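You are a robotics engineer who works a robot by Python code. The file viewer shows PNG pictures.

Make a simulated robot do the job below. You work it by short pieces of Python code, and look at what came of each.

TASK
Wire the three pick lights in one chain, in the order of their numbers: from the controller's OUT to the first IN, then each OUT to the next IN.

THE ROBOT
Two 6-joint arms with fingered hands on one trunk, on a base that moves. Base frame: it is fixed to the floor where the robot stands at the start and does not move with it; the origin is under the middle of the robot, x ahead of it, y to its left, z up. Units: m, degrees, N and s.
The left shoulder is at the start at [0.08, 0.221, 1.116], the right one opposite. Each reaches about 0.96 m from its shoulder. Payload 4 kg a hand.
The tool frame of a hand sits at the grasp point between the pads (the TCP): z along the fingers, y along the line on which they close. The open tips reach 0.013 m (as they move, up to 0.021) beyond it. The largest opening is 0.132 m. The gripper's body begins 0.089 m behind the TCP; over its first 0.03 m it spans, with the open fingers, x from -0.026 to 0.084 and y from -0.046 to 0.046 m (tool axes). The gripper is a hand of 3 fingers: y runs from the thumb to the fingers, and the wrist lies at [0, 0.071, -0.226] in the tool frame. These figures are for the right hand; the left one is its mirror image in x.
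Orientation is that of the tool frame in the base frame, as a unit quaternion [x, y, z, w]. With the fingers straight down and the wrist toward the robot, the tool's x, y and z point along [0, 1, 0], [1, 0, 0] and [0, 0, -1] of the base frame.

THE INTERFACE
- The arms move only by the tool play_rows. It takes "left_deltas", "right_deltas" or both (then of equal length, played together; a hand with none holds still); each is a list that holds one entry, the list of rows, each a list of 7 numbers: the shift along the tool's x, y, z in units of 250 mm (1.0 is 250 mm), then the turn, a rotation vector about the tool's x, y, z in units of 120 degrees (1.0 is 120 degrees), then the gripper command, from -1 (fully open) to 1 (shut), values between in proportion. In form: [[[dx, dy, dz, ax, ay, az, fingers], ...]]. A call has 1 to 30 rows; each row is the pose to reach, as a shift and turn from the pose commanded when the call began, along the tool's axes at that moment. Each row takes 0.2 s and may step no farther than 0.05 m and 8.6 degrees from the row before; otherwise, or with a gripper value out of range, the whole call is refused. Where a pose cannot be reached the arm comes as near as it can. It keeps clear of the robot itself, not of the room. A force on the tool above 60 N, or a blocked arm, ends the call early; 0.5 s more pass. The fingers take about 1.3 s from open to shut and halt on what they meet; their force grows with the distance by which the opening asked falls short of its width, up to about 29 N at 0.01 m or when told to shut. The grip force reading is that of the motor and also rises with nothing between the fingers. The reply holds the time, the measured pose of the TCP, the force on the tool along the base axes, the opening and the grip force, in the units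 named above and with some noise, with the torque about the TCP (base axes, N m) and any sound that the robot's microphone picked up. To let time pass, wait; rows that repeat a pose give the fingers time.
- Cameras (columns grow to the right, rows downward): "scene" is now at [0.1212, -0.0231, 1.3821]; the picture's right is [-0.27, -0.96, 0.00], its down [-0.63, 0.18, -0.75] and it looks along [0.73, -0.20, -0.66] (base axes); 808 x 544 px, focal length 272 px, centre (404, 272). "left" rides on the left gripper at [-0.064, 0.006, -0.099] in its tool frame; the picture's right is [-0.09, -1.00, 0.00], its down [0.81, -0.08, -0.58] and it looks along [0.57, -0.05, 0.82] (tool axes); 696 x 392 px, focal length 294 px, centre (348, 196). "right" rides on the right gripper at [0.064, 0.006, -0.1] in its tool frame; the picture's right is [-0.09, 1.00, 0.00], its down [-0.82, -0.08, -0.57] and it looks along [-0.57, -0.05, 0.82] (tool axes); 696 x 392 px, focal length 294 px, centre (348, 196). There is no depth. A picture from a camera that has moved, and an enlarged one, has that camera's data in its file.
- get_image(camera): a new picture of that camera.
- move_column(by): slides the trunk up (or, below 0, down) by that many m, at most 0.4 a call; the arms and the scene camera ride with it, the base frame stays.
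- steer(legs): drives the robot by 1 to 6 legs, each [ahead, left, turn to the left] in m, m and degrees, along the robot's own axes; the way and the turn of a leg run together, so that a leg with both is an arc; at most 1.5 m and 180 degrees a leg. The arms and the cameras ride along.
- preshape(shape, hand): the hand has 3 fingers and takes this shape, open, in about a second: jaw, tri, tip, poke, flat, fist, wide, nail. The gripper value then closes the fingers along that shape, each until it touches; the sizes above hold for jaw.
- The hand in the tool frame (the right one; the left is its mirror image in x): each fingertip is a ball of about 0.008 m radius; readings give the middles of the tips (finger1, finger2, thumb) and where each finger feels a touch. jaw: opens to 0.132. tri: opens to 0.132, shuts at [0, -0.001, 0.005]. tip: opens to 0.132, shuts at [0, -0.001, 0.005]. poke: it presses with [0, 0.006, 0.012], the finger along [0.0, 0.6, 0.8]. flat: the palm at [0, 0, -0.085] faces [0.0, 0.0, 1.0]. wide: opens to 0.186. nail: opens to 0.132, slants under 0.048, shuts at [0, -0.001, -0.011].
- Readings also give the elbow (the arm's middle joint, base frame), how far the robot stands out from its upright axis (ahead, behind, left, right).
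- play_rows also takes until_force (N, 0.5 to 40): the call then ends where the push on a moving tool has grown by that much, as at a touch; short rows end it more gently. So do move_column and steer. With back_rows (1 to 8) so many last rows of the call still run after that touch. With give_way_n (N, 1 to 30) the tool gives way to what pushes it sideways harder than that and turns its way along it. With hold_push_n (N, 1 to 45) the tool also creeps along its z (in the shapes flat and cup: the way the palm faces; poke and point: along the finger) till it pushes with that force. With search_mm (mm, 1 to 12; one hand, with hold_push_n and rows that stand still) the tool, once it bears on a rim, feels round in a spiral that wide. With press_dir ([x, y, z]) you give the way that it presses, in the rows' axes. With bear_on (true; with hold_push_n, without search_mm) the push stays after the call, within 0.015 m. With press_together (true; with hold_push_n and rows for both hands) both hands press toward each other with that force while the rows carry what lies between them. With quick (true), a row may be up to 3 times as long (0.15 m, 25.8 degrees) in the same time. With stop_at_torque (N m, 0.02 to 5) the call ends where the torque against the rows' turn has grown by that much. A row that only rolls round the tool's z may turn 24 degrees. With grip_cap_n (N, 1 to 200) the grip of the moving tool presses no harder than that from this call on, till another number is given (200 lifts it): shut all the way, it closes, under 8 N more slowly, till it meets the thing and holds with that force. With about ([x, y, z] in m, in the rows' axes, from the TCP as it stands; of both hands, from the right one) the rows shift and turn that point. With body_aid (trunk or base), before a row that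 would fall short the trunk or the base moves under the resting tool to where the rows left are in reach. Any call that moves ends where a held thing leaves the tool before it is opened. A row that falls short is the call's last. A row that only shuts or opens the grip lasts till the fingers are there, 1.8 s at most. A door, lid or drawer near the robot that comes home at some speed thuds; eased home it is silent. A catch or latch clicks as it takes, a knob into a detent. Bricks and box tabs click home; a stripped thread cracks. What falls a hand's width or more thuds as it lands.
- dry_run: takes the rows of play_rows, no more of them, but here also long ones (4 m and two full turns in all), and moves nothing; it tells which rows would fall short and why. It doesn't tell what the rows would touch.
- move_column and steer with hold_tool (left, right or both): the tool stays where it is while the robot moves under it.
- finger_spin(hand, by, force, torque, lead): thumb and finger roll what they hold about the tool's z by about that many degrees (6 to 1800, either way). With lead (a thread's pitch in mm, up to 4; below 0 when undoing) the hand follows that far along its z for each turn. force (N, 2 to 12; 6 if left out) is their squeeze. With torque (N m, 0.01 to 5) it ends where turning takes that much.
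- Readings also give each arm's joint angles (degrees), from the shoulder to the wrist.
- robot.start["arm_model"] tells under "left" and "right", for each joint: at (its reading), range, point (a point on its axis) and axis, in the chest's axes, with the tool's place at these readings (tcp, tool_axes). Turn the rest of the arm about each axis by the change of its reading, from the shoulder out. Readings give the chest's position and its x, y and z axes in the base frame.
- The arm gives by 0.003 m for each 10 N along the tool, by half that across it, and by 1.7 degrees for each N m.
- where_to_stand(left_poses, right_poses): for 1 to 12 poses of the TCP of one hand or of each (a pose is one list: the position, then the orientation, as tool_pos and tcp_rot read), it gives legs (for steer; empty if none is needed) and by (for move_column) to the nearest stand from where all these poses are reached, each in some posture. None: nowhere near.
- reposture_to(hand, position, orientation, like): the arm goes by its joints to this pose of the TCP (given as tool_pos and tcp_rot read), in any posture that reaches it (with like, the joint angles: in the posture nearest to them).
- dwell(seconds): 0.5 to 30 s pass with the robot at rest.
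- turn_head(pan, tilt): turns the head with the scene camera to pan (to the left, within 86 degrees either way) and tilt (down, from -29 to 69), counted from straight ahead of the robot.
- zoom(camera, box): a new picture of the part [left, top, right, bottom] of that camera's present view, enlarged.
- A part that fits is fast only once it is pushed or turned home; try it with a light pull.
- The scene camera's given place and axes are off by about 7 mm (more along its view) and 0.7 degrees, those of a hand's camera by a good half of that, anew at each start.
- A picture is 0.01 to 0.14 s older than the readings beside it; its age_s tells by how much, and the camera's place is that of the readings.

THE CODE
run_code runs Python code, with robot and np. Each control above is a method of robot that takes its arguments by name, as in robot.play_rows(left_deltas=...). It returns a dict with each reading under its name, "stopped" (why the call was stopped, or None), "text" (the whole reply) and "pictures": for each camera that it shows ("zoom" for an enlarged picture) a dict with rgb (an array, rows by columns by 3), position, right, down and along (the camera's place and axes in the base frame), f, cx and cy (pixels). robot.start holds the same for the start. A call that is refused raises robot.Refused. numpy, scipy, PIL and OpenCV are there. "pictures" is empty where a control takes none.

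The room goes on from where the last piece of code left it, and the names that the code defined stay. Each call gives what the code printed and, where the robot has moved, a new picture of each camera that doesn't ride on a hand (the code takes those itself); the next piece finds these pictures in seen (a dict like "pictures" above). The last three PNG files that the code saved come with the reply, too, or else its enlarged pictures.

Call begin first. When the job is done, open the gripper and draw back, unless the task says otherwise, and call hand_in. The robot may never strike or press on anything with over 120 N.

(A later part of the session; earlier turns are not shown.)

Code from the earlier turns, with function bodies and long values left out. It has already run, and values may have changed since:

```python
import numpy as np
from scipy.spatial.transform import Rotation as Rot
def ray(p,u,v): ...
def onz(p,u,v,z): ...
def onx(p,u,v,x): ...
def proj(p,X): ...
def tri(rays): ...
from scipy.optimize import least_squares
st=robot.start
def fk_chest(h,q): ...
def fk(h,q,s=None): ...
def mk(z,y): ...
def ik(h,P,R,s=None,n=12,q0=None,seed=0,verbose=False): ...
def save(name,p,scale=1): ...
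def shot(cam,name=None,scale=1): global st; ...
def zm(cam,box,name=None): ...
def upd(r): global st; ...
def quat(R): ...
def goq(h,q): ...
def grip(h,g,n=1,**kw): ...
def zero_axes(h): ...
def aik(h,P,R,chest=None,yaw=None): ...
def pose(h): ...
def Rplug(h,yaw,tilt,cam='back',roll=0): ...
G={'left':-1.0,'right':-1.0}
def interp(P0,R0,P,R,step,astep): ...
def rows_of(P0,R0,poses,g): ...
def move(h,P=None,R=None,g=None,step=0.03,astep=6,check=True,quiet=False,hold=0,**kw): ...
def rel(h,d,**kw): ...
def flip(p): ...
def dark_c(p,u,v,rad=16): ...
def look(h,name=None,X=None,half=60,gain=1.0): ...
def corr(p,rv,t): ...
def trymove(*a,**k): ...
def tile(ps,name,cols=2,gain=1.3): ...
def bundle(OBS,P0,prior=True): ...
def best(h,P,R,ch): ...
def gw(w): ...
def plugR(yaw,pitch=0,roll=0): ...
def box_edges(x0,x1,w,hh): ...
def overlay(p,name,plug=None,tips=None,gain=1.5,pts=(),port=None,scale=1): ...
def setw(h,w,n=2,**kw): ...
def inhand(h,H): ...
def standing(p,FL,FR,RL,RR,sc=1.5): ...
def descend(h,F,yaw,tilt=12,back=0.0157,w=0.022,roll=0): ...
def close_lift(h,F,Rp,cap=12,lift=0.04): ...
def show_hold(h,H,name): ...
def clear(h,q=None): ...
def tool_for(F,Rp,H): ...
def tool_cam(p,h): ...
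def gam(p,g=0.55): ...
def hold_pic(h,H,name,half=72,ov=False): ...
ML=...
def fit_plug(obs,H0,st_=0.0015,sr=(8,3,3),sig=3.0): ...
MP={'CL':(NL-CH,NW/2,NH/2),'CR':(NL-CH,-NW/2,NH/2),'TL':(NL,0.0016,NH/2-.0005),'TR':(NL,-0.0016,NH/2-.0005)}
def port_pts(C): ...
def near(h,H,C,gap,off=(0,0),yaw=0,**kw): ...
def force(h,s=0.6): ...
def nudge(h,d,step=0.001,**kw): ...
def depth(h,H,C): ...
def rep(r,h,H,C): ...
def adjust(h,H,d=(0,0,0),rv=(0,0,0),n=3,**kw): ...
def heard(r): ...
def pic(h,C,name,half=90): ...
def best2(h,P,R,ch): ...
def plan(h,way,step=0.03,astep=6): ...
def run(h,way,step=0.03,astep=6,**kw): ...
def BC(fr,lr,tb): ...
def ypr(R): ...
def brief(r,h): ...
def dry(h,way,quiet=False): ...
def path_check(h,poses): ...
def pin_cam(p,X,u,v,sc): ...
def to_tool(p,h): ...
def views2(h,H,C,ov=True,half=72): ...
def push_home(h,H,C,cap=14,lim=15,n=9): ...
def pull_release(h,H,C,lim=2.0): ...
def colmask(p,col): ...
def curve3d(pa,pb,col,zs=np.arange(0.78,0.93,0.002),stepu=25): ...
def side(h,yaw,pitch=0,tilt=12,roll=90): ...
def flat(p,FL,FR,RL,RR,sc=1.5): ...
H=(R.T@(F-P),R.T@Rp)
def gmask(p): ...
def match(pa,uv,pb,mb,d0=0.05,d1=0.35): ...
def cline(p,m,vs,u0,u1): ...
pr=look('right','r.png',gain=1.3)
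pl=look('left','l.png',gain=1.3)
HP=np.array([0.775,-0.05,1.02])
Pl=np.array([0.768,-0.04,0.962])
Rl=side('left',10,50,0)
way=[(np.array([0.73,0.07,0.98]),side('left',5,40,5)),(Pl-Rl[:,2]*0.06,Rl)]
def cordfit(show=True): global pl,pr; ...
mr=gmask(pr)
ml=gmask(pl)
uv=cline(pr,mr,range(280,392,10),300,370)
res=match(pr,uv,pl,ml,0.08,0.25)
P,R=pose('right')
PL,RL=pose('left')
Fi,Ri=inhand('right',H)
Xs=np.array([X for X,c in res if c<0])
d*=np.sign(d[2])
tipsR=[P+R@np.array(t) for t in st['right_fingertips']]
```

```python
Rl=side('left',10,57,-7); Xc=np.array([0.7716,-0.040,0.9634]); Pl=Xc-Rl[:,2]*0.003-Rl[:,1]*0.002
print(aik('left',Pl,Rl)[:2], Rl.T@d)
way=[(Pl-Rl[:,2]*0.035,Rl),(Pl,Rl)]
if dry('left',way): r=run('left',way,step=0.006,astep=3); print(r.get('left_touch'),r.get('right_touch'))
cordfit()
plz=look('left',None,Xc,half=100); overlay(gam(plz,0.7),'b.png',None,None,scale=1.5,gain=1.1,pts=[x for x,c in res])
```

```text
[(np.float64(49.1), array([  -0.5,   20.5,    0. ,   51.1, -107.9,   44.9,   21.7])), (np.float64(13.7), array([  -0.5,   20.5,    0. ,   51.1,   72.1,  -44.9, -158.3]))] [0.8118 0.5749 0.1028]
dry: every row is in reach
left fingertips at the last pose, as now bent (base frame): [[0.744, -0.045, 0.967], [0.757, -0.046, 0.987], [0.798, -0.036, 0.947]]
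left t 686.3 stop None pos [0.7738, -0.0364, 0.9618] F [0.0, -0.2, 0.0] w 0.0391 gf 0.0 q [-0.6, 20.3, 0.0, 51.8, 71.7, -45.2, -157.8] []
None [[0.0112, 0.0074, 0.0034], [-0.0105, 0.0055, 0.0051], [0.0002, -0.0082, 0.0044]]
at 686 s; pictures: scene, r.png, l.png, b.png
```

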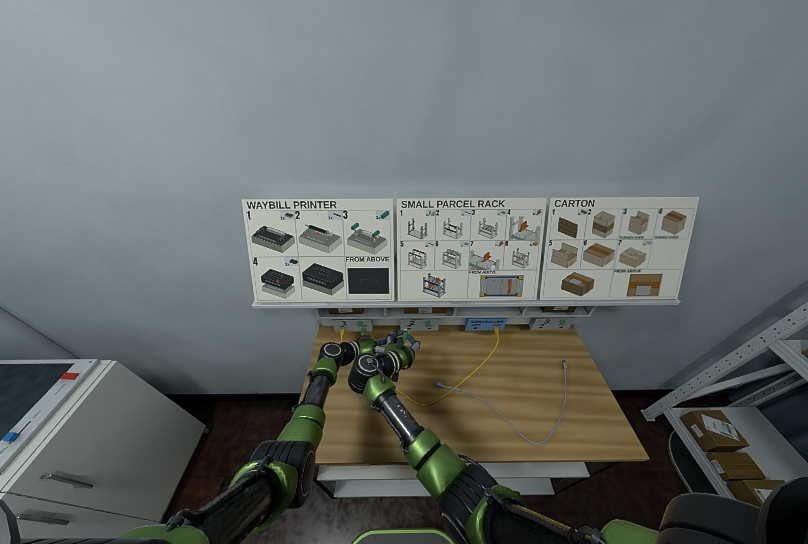

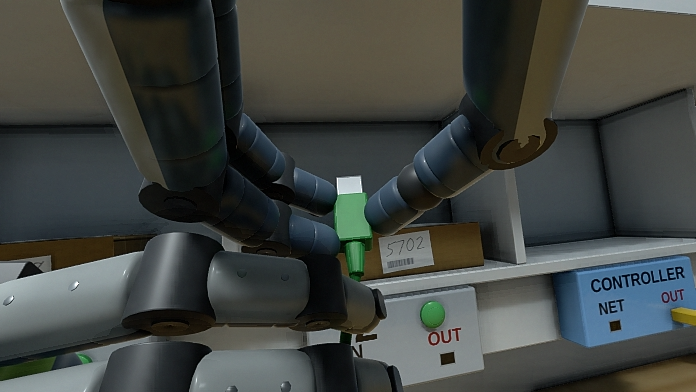

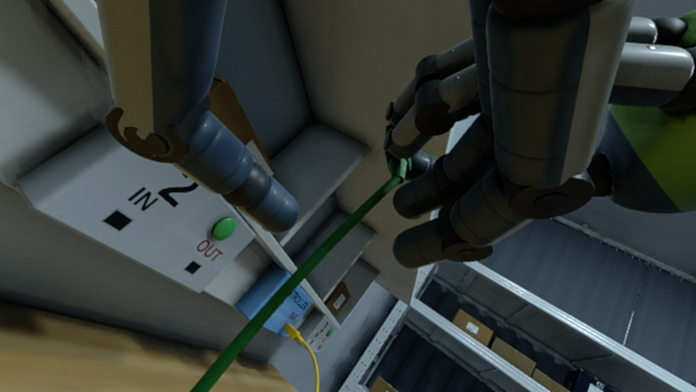

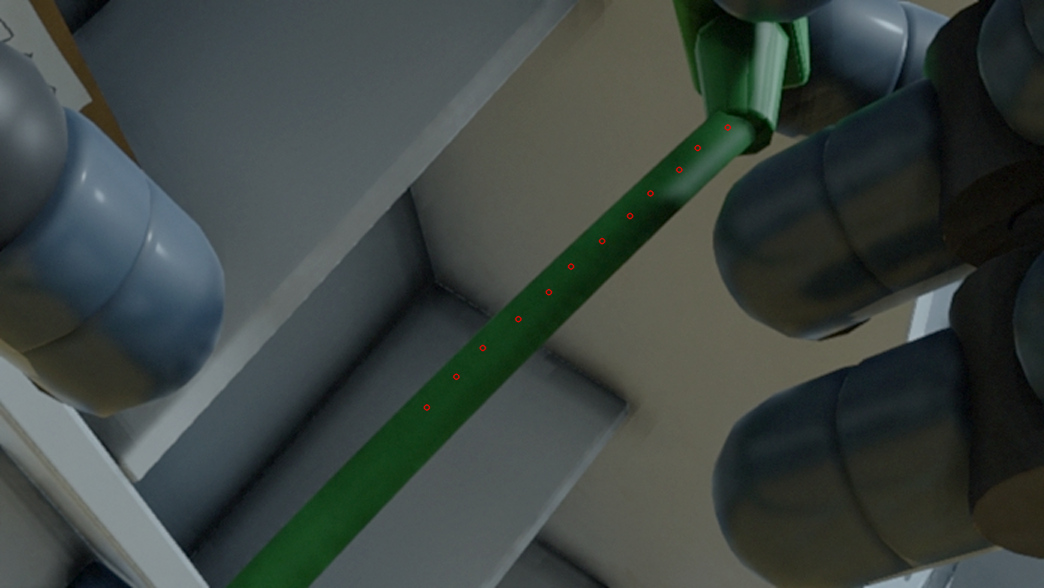

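```python
PL,RL=pose('left')
move('left',PL+RL[:,1]*0.009,RL,step=0.005)
r=setw('left',0.012,3); print(r.get('left_touch'),r['left_fingertips'])
plz=look('left',None,Xc,half=100); overlay(gam(plz,0.6),'a.png',None,None,scale=1.5,gain=1.1)
G['left']=1.0; r=grip('left',1.0,3,grip_cap_n=7); brief(r,'left'); print(r.get('left_touch'),r['left_fingertips'],r.get('right_touch'),r['right_gripper_width'])
plz=look('left',None,Xc,half=100); overlay(gam(plz,0.6),'b.png',None,None,scale=1.5,gain=1.1)
pr=look('right','r.png',gain=1.3)
```

```text
left t 687.0 stop None pos [0.7661, -0.038, 0.9664] F [-0.1, -0.7, -0.4] w 0.0391 gf 0.0 q [-0.7, 18.2, 0.0, 55.9, 69.8, -45.7, -155.1] []
None [[-0.0118, 0.0108, 0.0052], [0.0121, 0.0132, 0.0049], [-0.0001, -0.0105, 0.0032]]
left t 690.2 stop None pos [0.7661, -0.038, 0.9663] F [-1.5, -0.2, 0.9] w 0.0078 gf 6.7 q [-0.7, 18.2, 0.0, 55.9, 70.0, -45.7, -155.2] []
None [[-0.0127, 0.0086, 0.0042], [0.0121, 0.0117, 0.0046], [-0.0005, -0.0077, 0.002]] [[0.0108, 0.0064, 0.0043], [-0.0111, 0.0061, 0.0047], [0.0004, -0.0074, 0.0036]] 0.0115
at 691 s; pictures: scene, a.png, b.png, r.png
```

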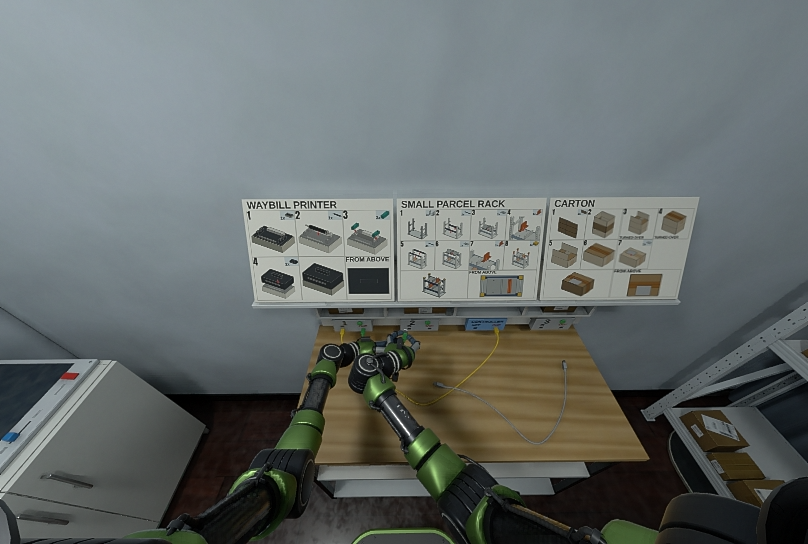

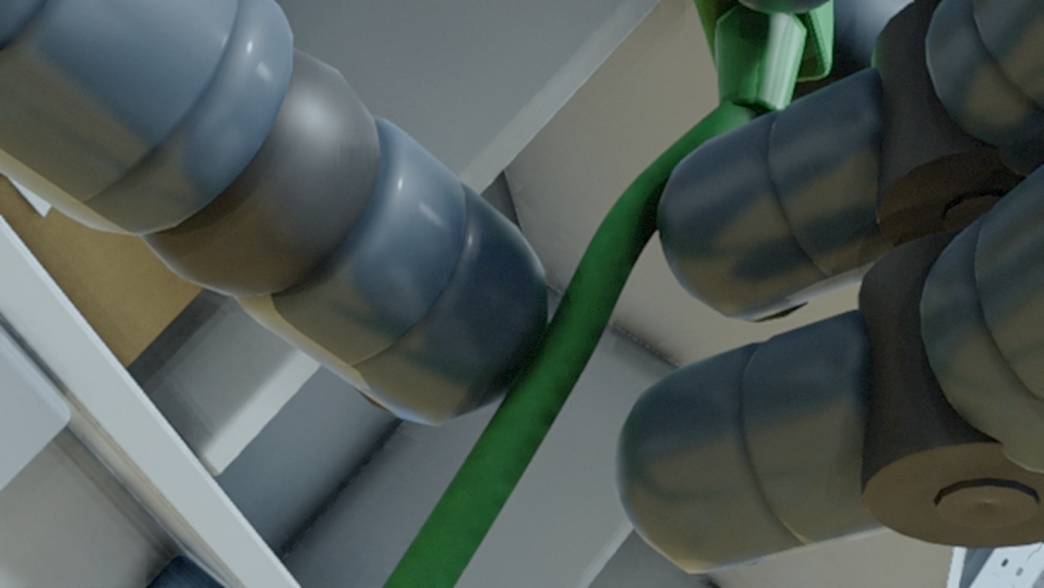

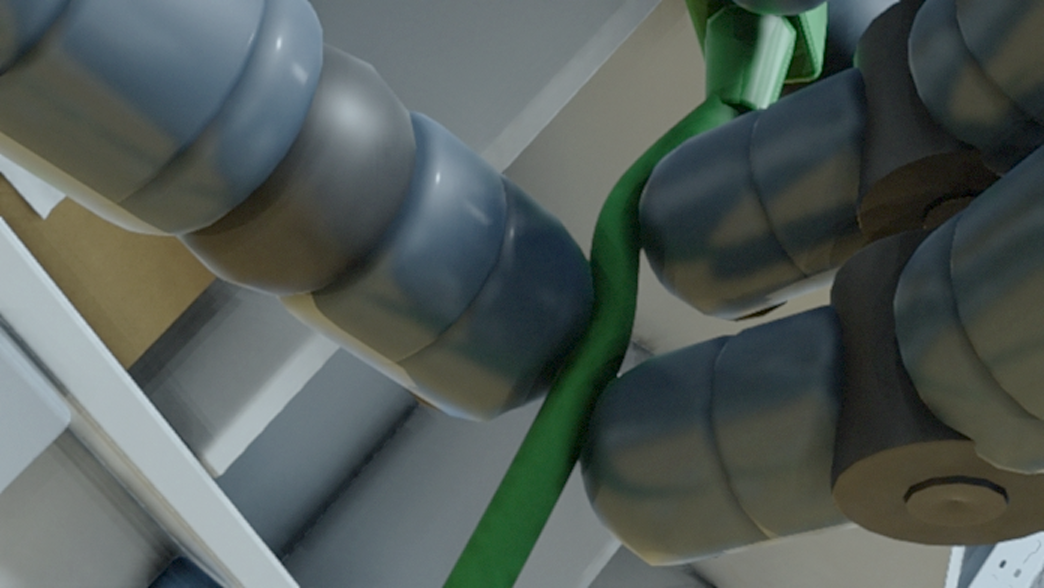

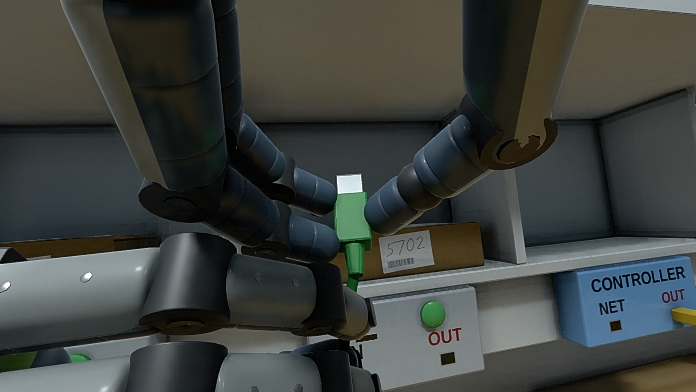

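```python
PL,RL=pose('left')
r=nudge('right',-0.006*RL[:,1]+0.003*RL[:,0],step=0.002); print(force('right'),force('left'),st['left_gripper_width'])
Fi,Ri=inhand('right',H)
r=setw('right',0.018,3); print(r.get('right_touch'))
pr=look('right','r.png',gain=1.3)
r=setw('right',0.03,3); print(r.get('right_touch'))
q=hold_pic('right',H,'a.png',half=100,ov=True)
plz=look('left',None,Fi-Ri[:,0]*0.03,half=100); overlay(gam(plz,0.6),'b.png',(Fi,Ri),None,scale=1.5,gain=1.1)
```

```text
[-0.46  0.25 -1.95] [ 0.1  -0.47  1.92] 0.0073
None
None
at 696 s; pictures: scene, r.png, a.png, b.png
```

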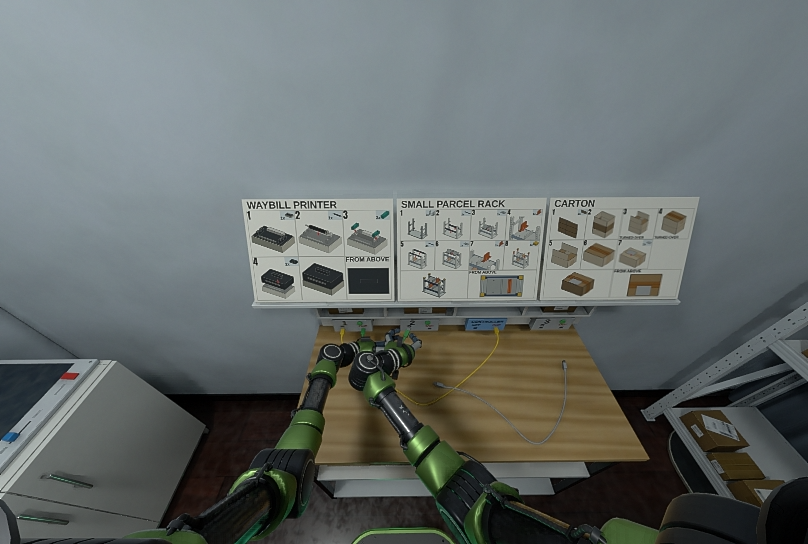

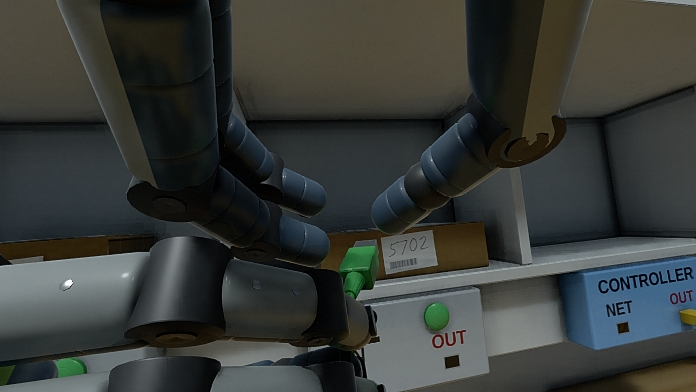

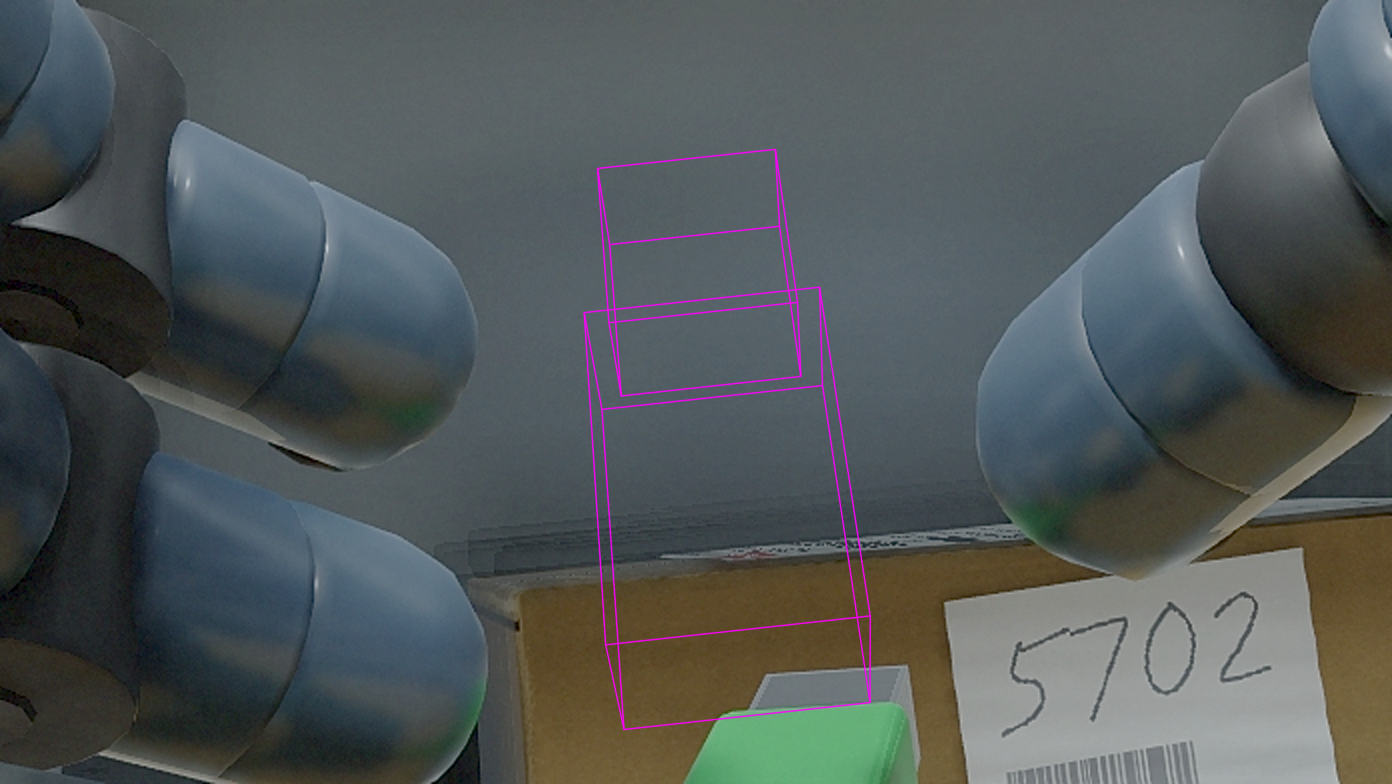

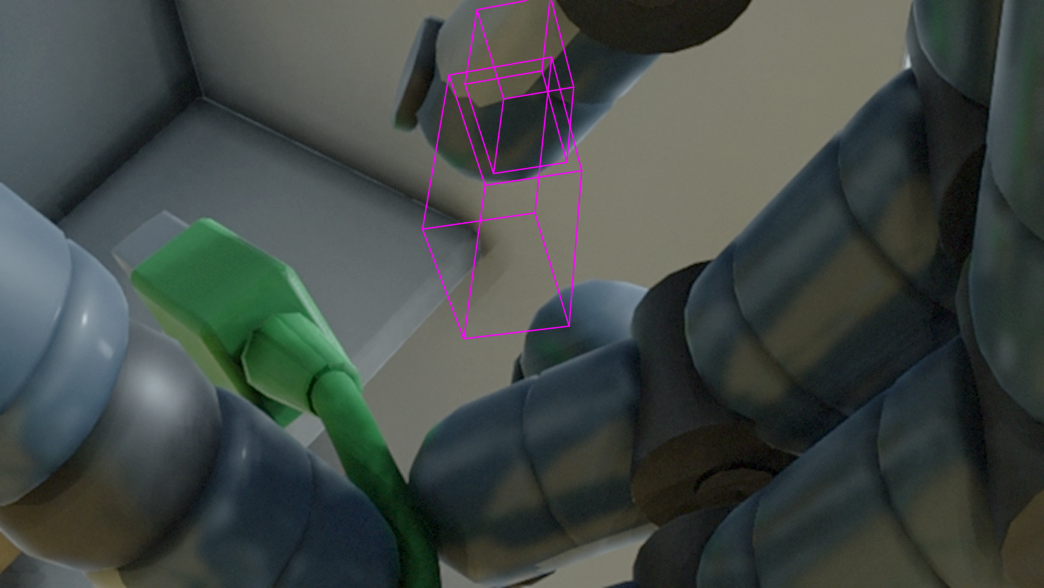

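```python
P,R=pose('right')
way=[(P-R[:,2]*0.03+[0,-0.02,0.015],R),(np.array([0.775,-0.13,1.03]),Rplug('right',-5,35,roll=45)),(np.array([0.805,-0.105,0.99]),side('right',0,5,12))]
for P_,R_ in way: print(aik('right',P_,R_)[:2])
if dry('right',way): r=run('right',way,step=0.015,astep=5)
cordfit()
Xp=np.array([0.80,-0.045,0.99])
prz=look('right',None,Xp,half=80); overlay(gam(prz,0.6),'a.png',None,None,scale=1.5,gain=1.1)
psz=look('scene',None,Xp,half=30); overlay(gam(psz,0.7),'b.png',None,None,scale=1.5,gain=1.1)
```

```text
[(np.float64(18.8), array([-39.6,  12.8,   0. ,  85.7, -68.2, -96.2, -26.9])), (np.float64(18.8), array([-39.6,  12.8,   0. ,  85.7, 111.8,  96.2, 153.1]))]
[(np.float64(31.8), array([ -8.7,   7.6,   0. , 100.8,  -7.4, -83.2, -51.5])), (np.float64(-8.6), array([ -8.7,   7.6,   0. , 100.8, 172.6,  83.2, 128.5]))]
[(np.float64(39.8), array([   7. ,   29.9,    0. ,   41.8,   54.3,  -70.5, -104.7])), (np.float64(38.3), array([   7. ,   29.9,    0. ,   41.8, -125.7,   70.5,   75.3]))]
dry: every row is in reach
right fingertips at the last pose, as now bent (base frame): [[0.792, -0.097, 1.013], [0.816, -0.102, 1.015], [0.808, -0.1, 0.967]]
right t 702.7 stop None pos [0.8048, -0.104, 0.9913] F [0.6, 0.9, 0.1] w 0.0301 gf 0.0 q [7.0, 28.9, 0.0, 44.0, 54.1, -71.3, -103.8] []
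at 703 s; pictures: scene, l.png, a.png, b.png
```

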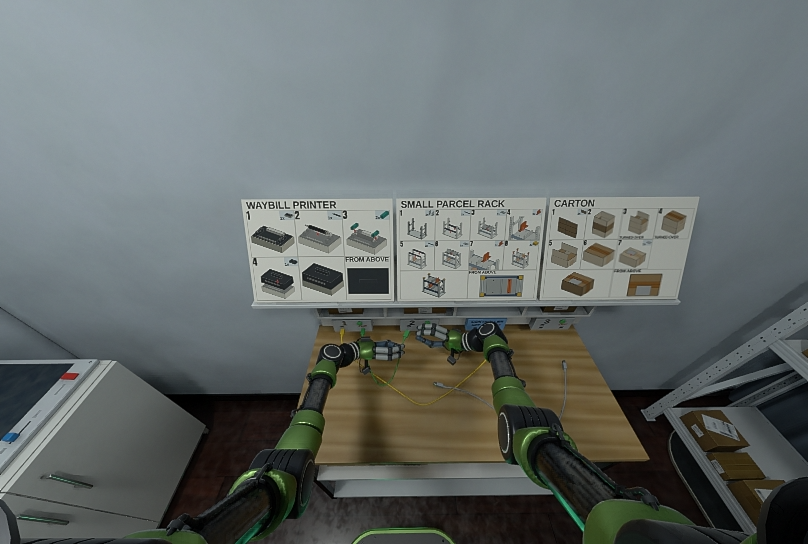

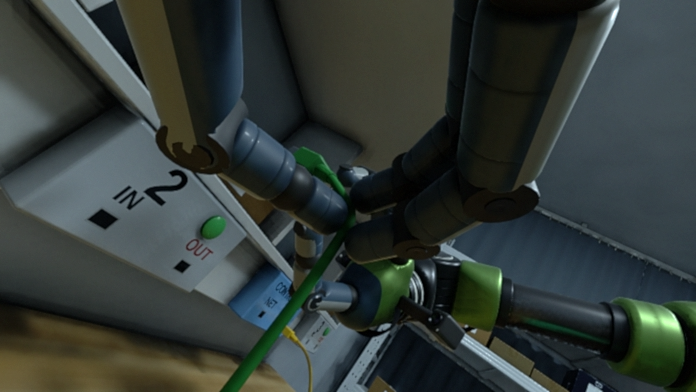

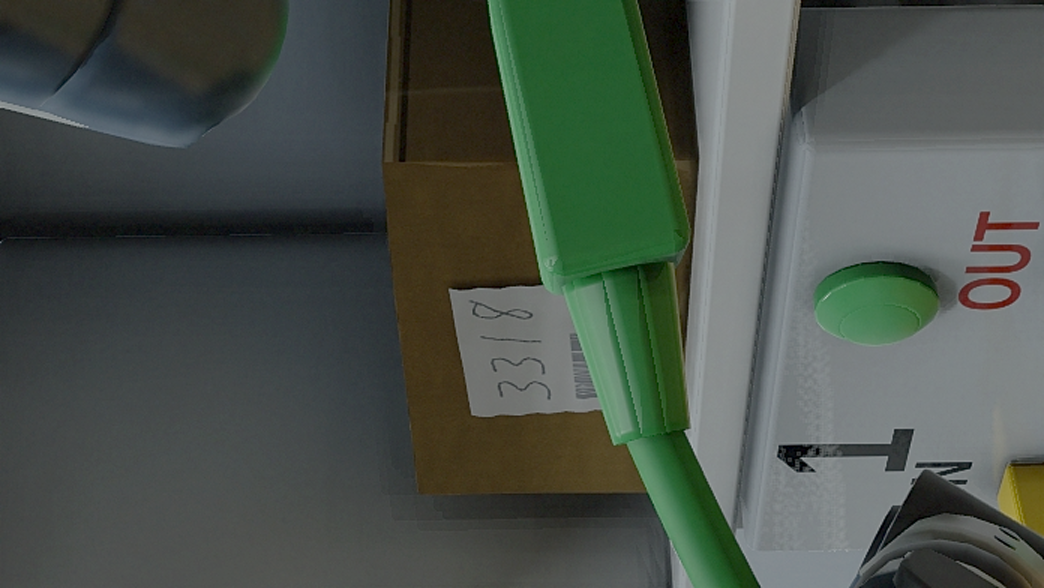

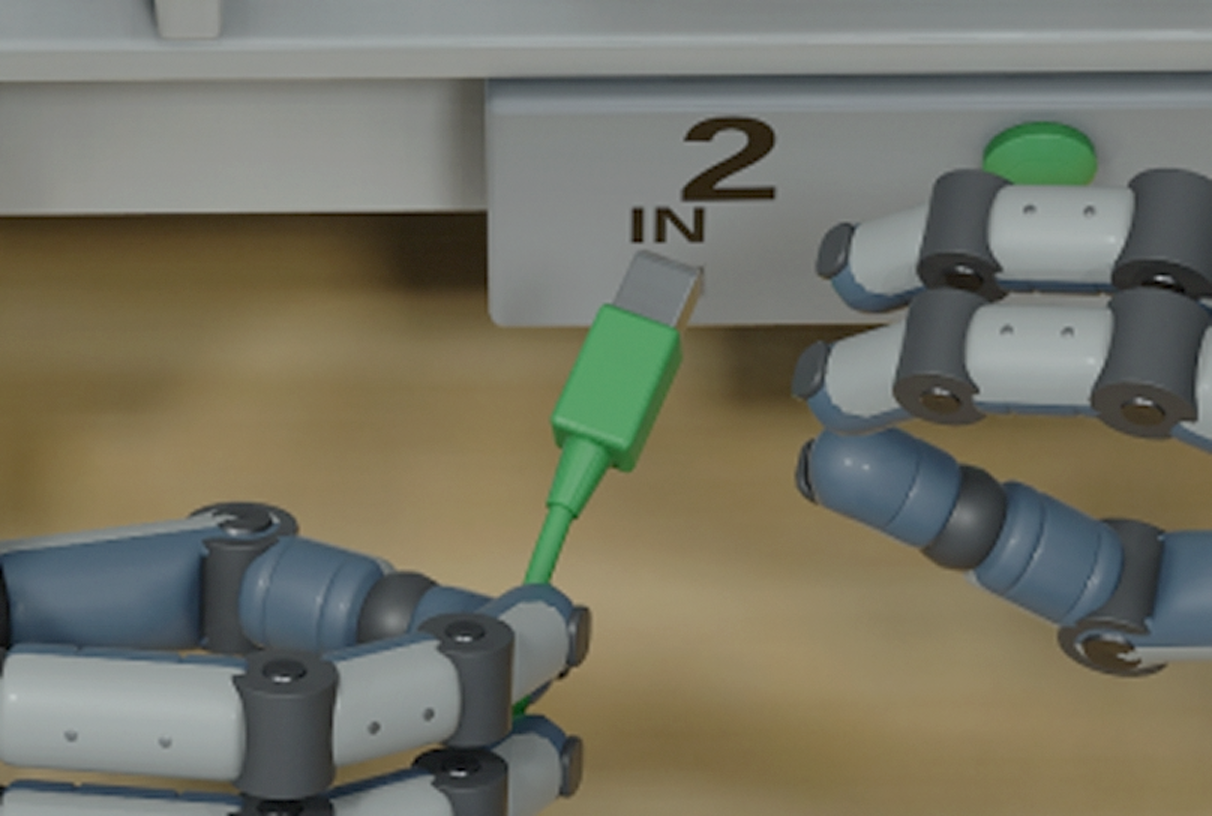

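```python
print(MP); print(ML)
o,dv=ray(prz,590/1.5,100/1.5); o2,dv2=ray(psz,615/1.5,385/1.5); Xp=tri([(o,dv),(o2,dv2)]); print(Xp)
Xp=np.array(Xp[0] if isinstance(Xp,tuple) else Xp)
pA=look('right',None,Xp,half=80); overlay(gam(pA,0.6),'a.png',None,None,scale=2,gain=1.1)
pL=look('left',None,Xp,half=60); overlay(gam(pL,0.5),'l.png',None,None,scale=1.5,gain=1.1)
P,R=pose('right')
move('right',P+[0.0,0.0,0.035],side('right',-10,5,12,roll=70))
pB=look('right',None,Xp,half=80); overlay(gam(pB,0.6),'b.png',None,None,scale=2,gain=1.1)
```

```text
{'CL': (0.0108, 0.004, 0.0059), 'CR': (0.0108, -0.004, 0.0059), 'TL': (0.0128, 0.0016, 0.0054), 'TR': (0.0128, -0.0016, 0.0054), 'bFLT': (-0.0004, 0.0049, 0.0069), 'bFLB': (-0.0004, 0.0049, -0.0069), 'bFRT': (-0.0004, -0.0049, 0.0069), 'bFRB': (-0.0004, -0.0049, -0.0069), 'bRLT': (-0.0226, 0.0049, 0.0069), 'bRLB': (-0.0226, 0.0049, -0.0069), 'bRRT': (-0.0226, -0.0049, 0.0069), 'bRRB': (-0.0226, -0.0049, -0.0069), 'CLB': (0.0108, 0.004, -0.0059), 'CRB': (0.0108, -0.004, -0.0059), 'boot': (-0.035, 0, 0), 'TLB': (0.0128, 0.0016, -0.0054)}
{'front': ((-0.0003, 0.005, 0.007), (-0.0003, -0.005, 0.007)), 'rear': ((-0.0225, 0.005, 0.0068000000000000005), (-0.0225, -0.005, 0.0068000000000000005)), 'topL': ((0, 0.0052, 0.0063), (-0.023, 0.0052, 0.0063)), 'topR': ((0, -0.0052, 0.0063), (-0.023, -0.0052, 0.0063)), 'botL': ((0, 0.0053, -0.0063), (-0.023, 0.0053, -0.0063)), 'botR': ((0, -0.0053, -0.0063), (-0.023, -0.0053, -0.0063)), 'noseL': ((0, 0.004, 0.0059), (0.0135, 0.004, 0.0059)), 'noseR': ((0, -0.004, 0.0059), (0.0135, -0.004, 0.0059)), 'axis': ((0, 0, 0), (-0.035, 0, 0))}
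(array([ 0.8146, -0.0492,  0.9834]), [0.0050188285000455695, 0.0050188285000455765])
Traceback (most recent call last):
  File "code145", line 7, in <module>
    move('right',P+[0.0,0.0,0.035],side('right',-10,5,12,roll=70))
    ~~~~^^^^^^^^^^^^^^^^^^^^^^^^^^^^^^^^^^^^^^^^^^^^^^^^^^^^^^^^^^
  File "code16", line 22, in move
    w,j,q=path_check(h,poses)
          ~~~~~~~~~~^^^^^^^^^
  File "code86", line 11, in path_check
    if led<0.012 or gap<0.008: raise RuntimeError(f'wrist too near: ledge {led} face {gap}')
                               ^^^^^^^^^^^^^^^^^^^^^^^^^^^^^^^^^^^^^^^^^^^^^^^^^^^^^^^^^^^^^
RuntimeError: wrist too near: ledge 0.007 face 0.118
at 703 s; pictures: a.png, l.png
```

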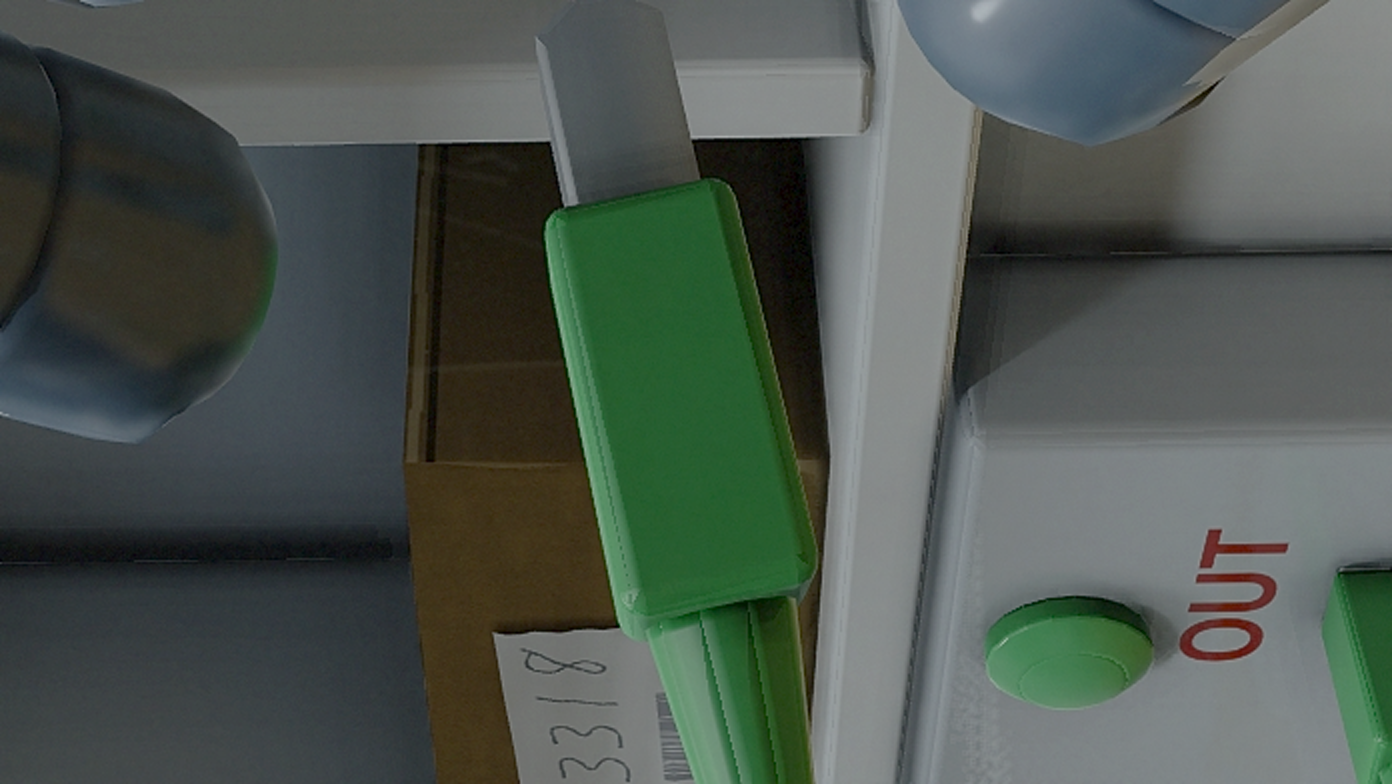

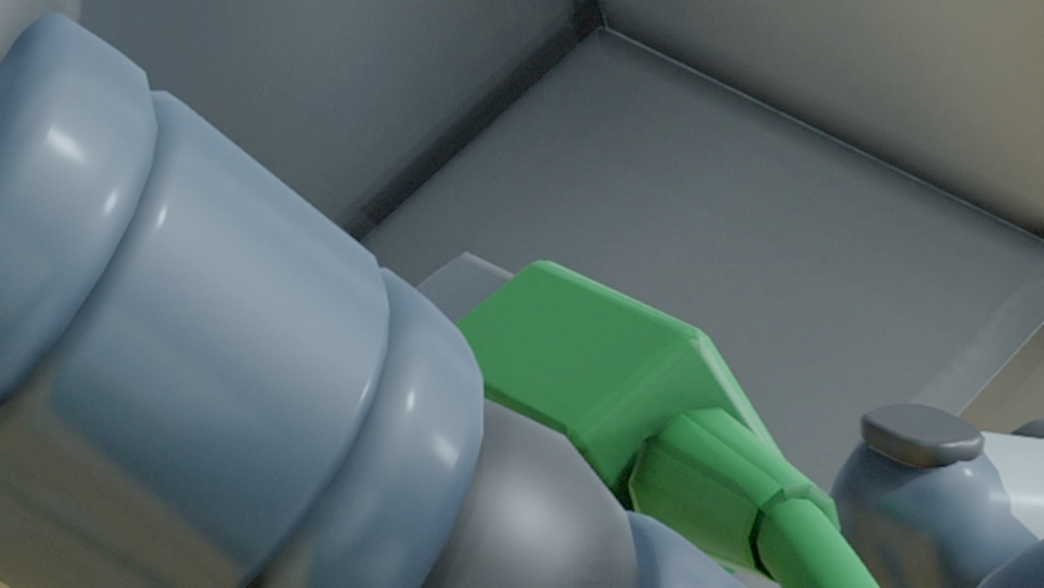

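```python
def fit_free(obs,F0,R0,sig=4.0):
    """obs: (picture, scale, offset prior px, [(name,u,v)])"""
    def mk(x): return F0+x[:3],R0@Rot.from_rotvec(x[3:6]).as_matrix()
    def f(x):
        F,R=mk(x); res=[]
        for k,(q,sc,so,lst) in enumerate(obs):
            for n,u,v in lst: res+=list((proj(q,F+R@np.array(MP[n]))*sc+x[6+2*k:8+2*k]-(u,v))/sig)
        for k,(q,sc,so,lst) in enumerate(obs): res+=list(x[6+2*k:8+2*k]/so)
        return np.array(res)
    r=least_squares(f,np.zeros(6+2*len(obs)),x_scale=[1e-3]*3+[.03]*3+[5]*(2*len(obs)))
    F,R=mk(r.x); print('F',F.round(4),'ypr',np.round(ypr(R),1),'offs',r.x[6:].round(0),'res',(r.fun[:-2*len(obs)]*sig).round(0))
    return F,R
obs=[(pA,2,3,[('bFLT',552,215),('bFRT',722,182),('bRLT',628,610),('bRRT',812,572),('CL',540,40),('CR',662,10)]),
     (prz,1.5,3,[('boot',652,437)]),
     (pL,1.5,30,[('bFLB',543,263),('bRLB',700,333),('bRRB',580,445),('CLB',465,253),('boot',797,520)]),
     (psz,1.5,60,[('bFLB',608,307),('bFLT',678,333),('bRLB',555,418),('bRLT',622,450),('bRRT',630,470),('boot',560,511)])]
F,Rp=fit_free(obs,Xp+[0.01,0,0],plugR(-20,10,80))
overlay(gam(pA,0.6),'a.png',(F,Rp),None,scale=2,gain=1.1); overlay(gam(pL,0.5),'l.png',(F,Rp),None,scale=1.5,gain=1.1); overlay(gam(psz,0.7),'b.png',(F,Rp),None,scale=1.5,gain=1.1)
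```

```text
F [ 0.8206 -0.0646  0.9884] ypr [-23.7   9.8  87.5] offs [  0.   0.   1.  -1.  38. -34. -75.  19.] res [ 3.  1. -1.  1.  0. -1. -7.  2. -3. -4.  6.  0. -1.  1. -2. -1. -3. -2.
 -8. -2.  8. -1.  4.  7. -3.  1.  1.  2. -4.  0.  4. -4.  1.  3.  1. -2.]
at 703 s; pictures: a.png, l.png, b.png
```

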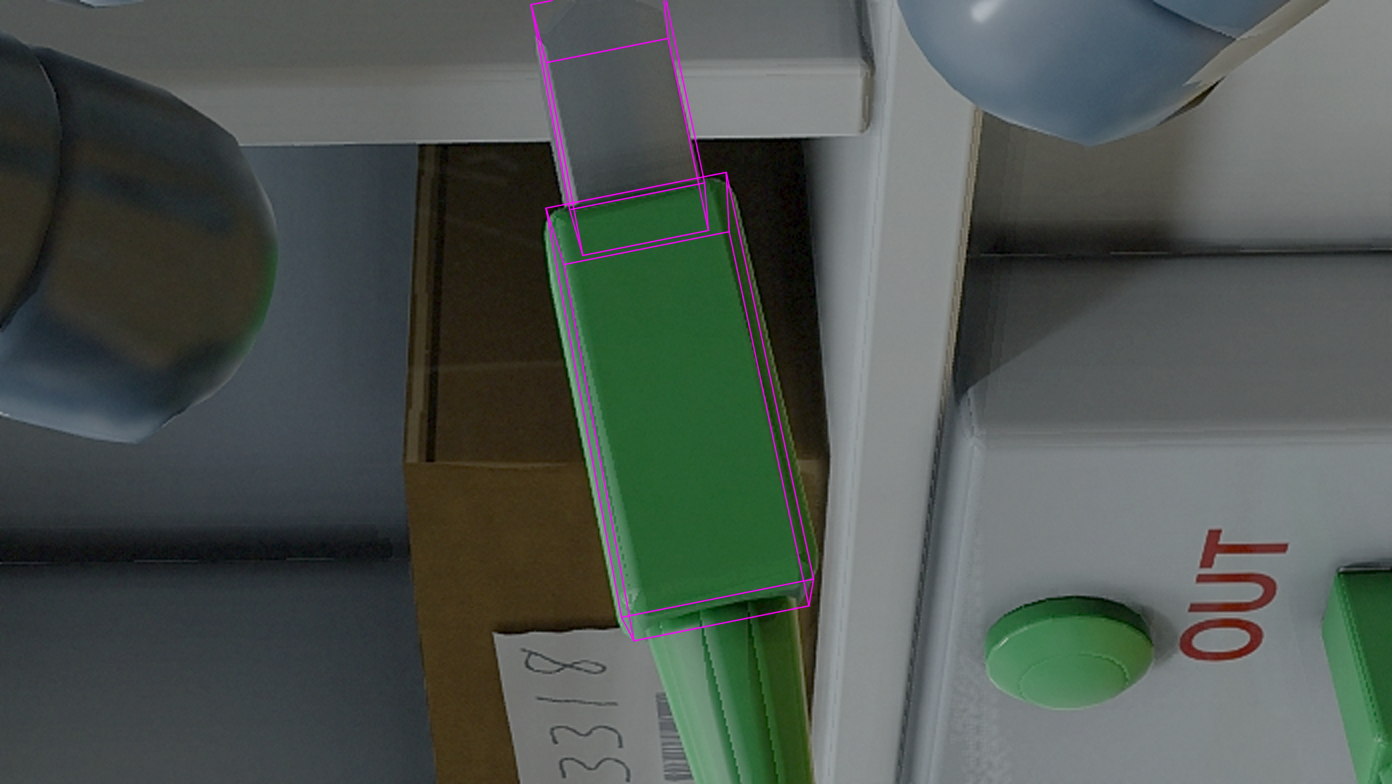

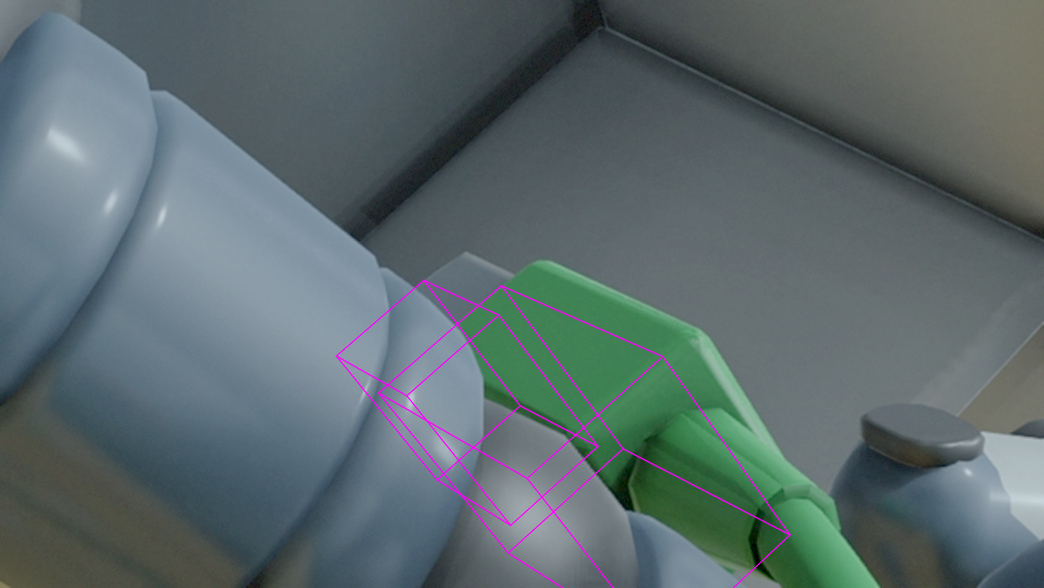

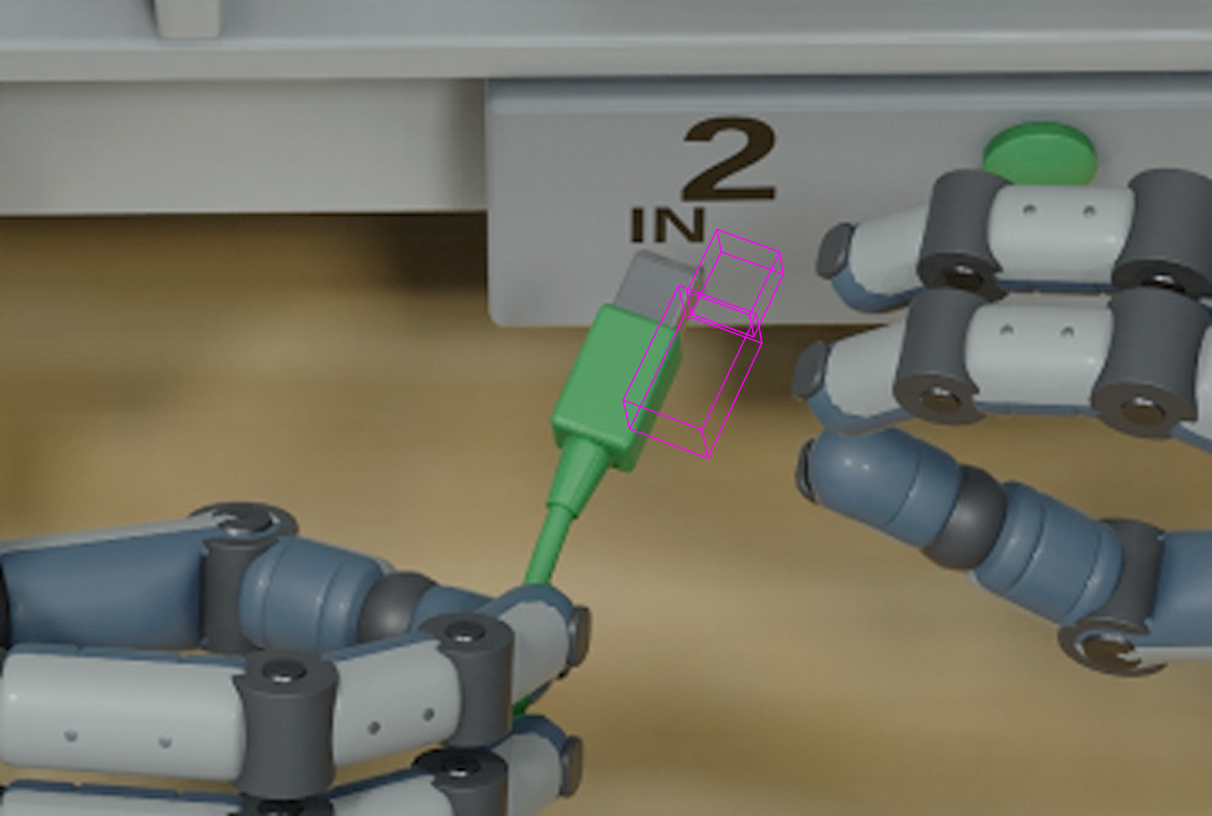

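```python
P,R=pose('right'); print([np.round(proj(psz,P+R@np.array(t))*1.5) for t in st['right_fingertips']])
Rg=Rp@Rplug('right',0,12); Pg=F-Rp[:,0]*0.0203+Rp[:,2]*0.0055
way=[(Pg-Rg[:,2]*0.03,Rg),(Pg,Rg)]
print(aik('right',Pg,Rg)[:2])
if dry('right',way): r=run('right',way,step=0.008,astep=4); print(r.get('right_touch'))
pA=look('right',None,F-Rp[:,0]*0.01,half=80); overlay(gam(pA,0.6),'a.png',(F,Rp),None,scale=2,gain=1.1)
psz=look('scene',None,Xp,half=30); overlay(gam(psz,0.7),'b.png',None,None,scale=1.5,gain=1.1)
```

```text
[array([919., 372.]), array([943., 249.]), array([919., 454.])]
[(np.float64(67.3), array([ -3.5,  10.3,   0. ,  71.3,  42.5, -47.7, -73.7])), (np.float64(26.5), array([  -3.5,   10.3,    0. ,   71.3, -137.5,   47.7,  106.3]))]
dry: every row is in reach
right fingertips at the last pose, as now bent (base frame): [[0.791, -0.048, 1.005], [0.81, -0.062, 1.01], [0.806, -0.061, 0.961]]
right t 705.5 stop None pos [0.7997, -0.0626, 0.9854] F [-0.6, -0.3, 0.6] w 0.0301 gf 0.1 q [-3.5, 9.9, 0.0, 72.1, 42.6, -47.9, -73.3] []
None
at 706 s; pictures: scene, a.png, b.png
```

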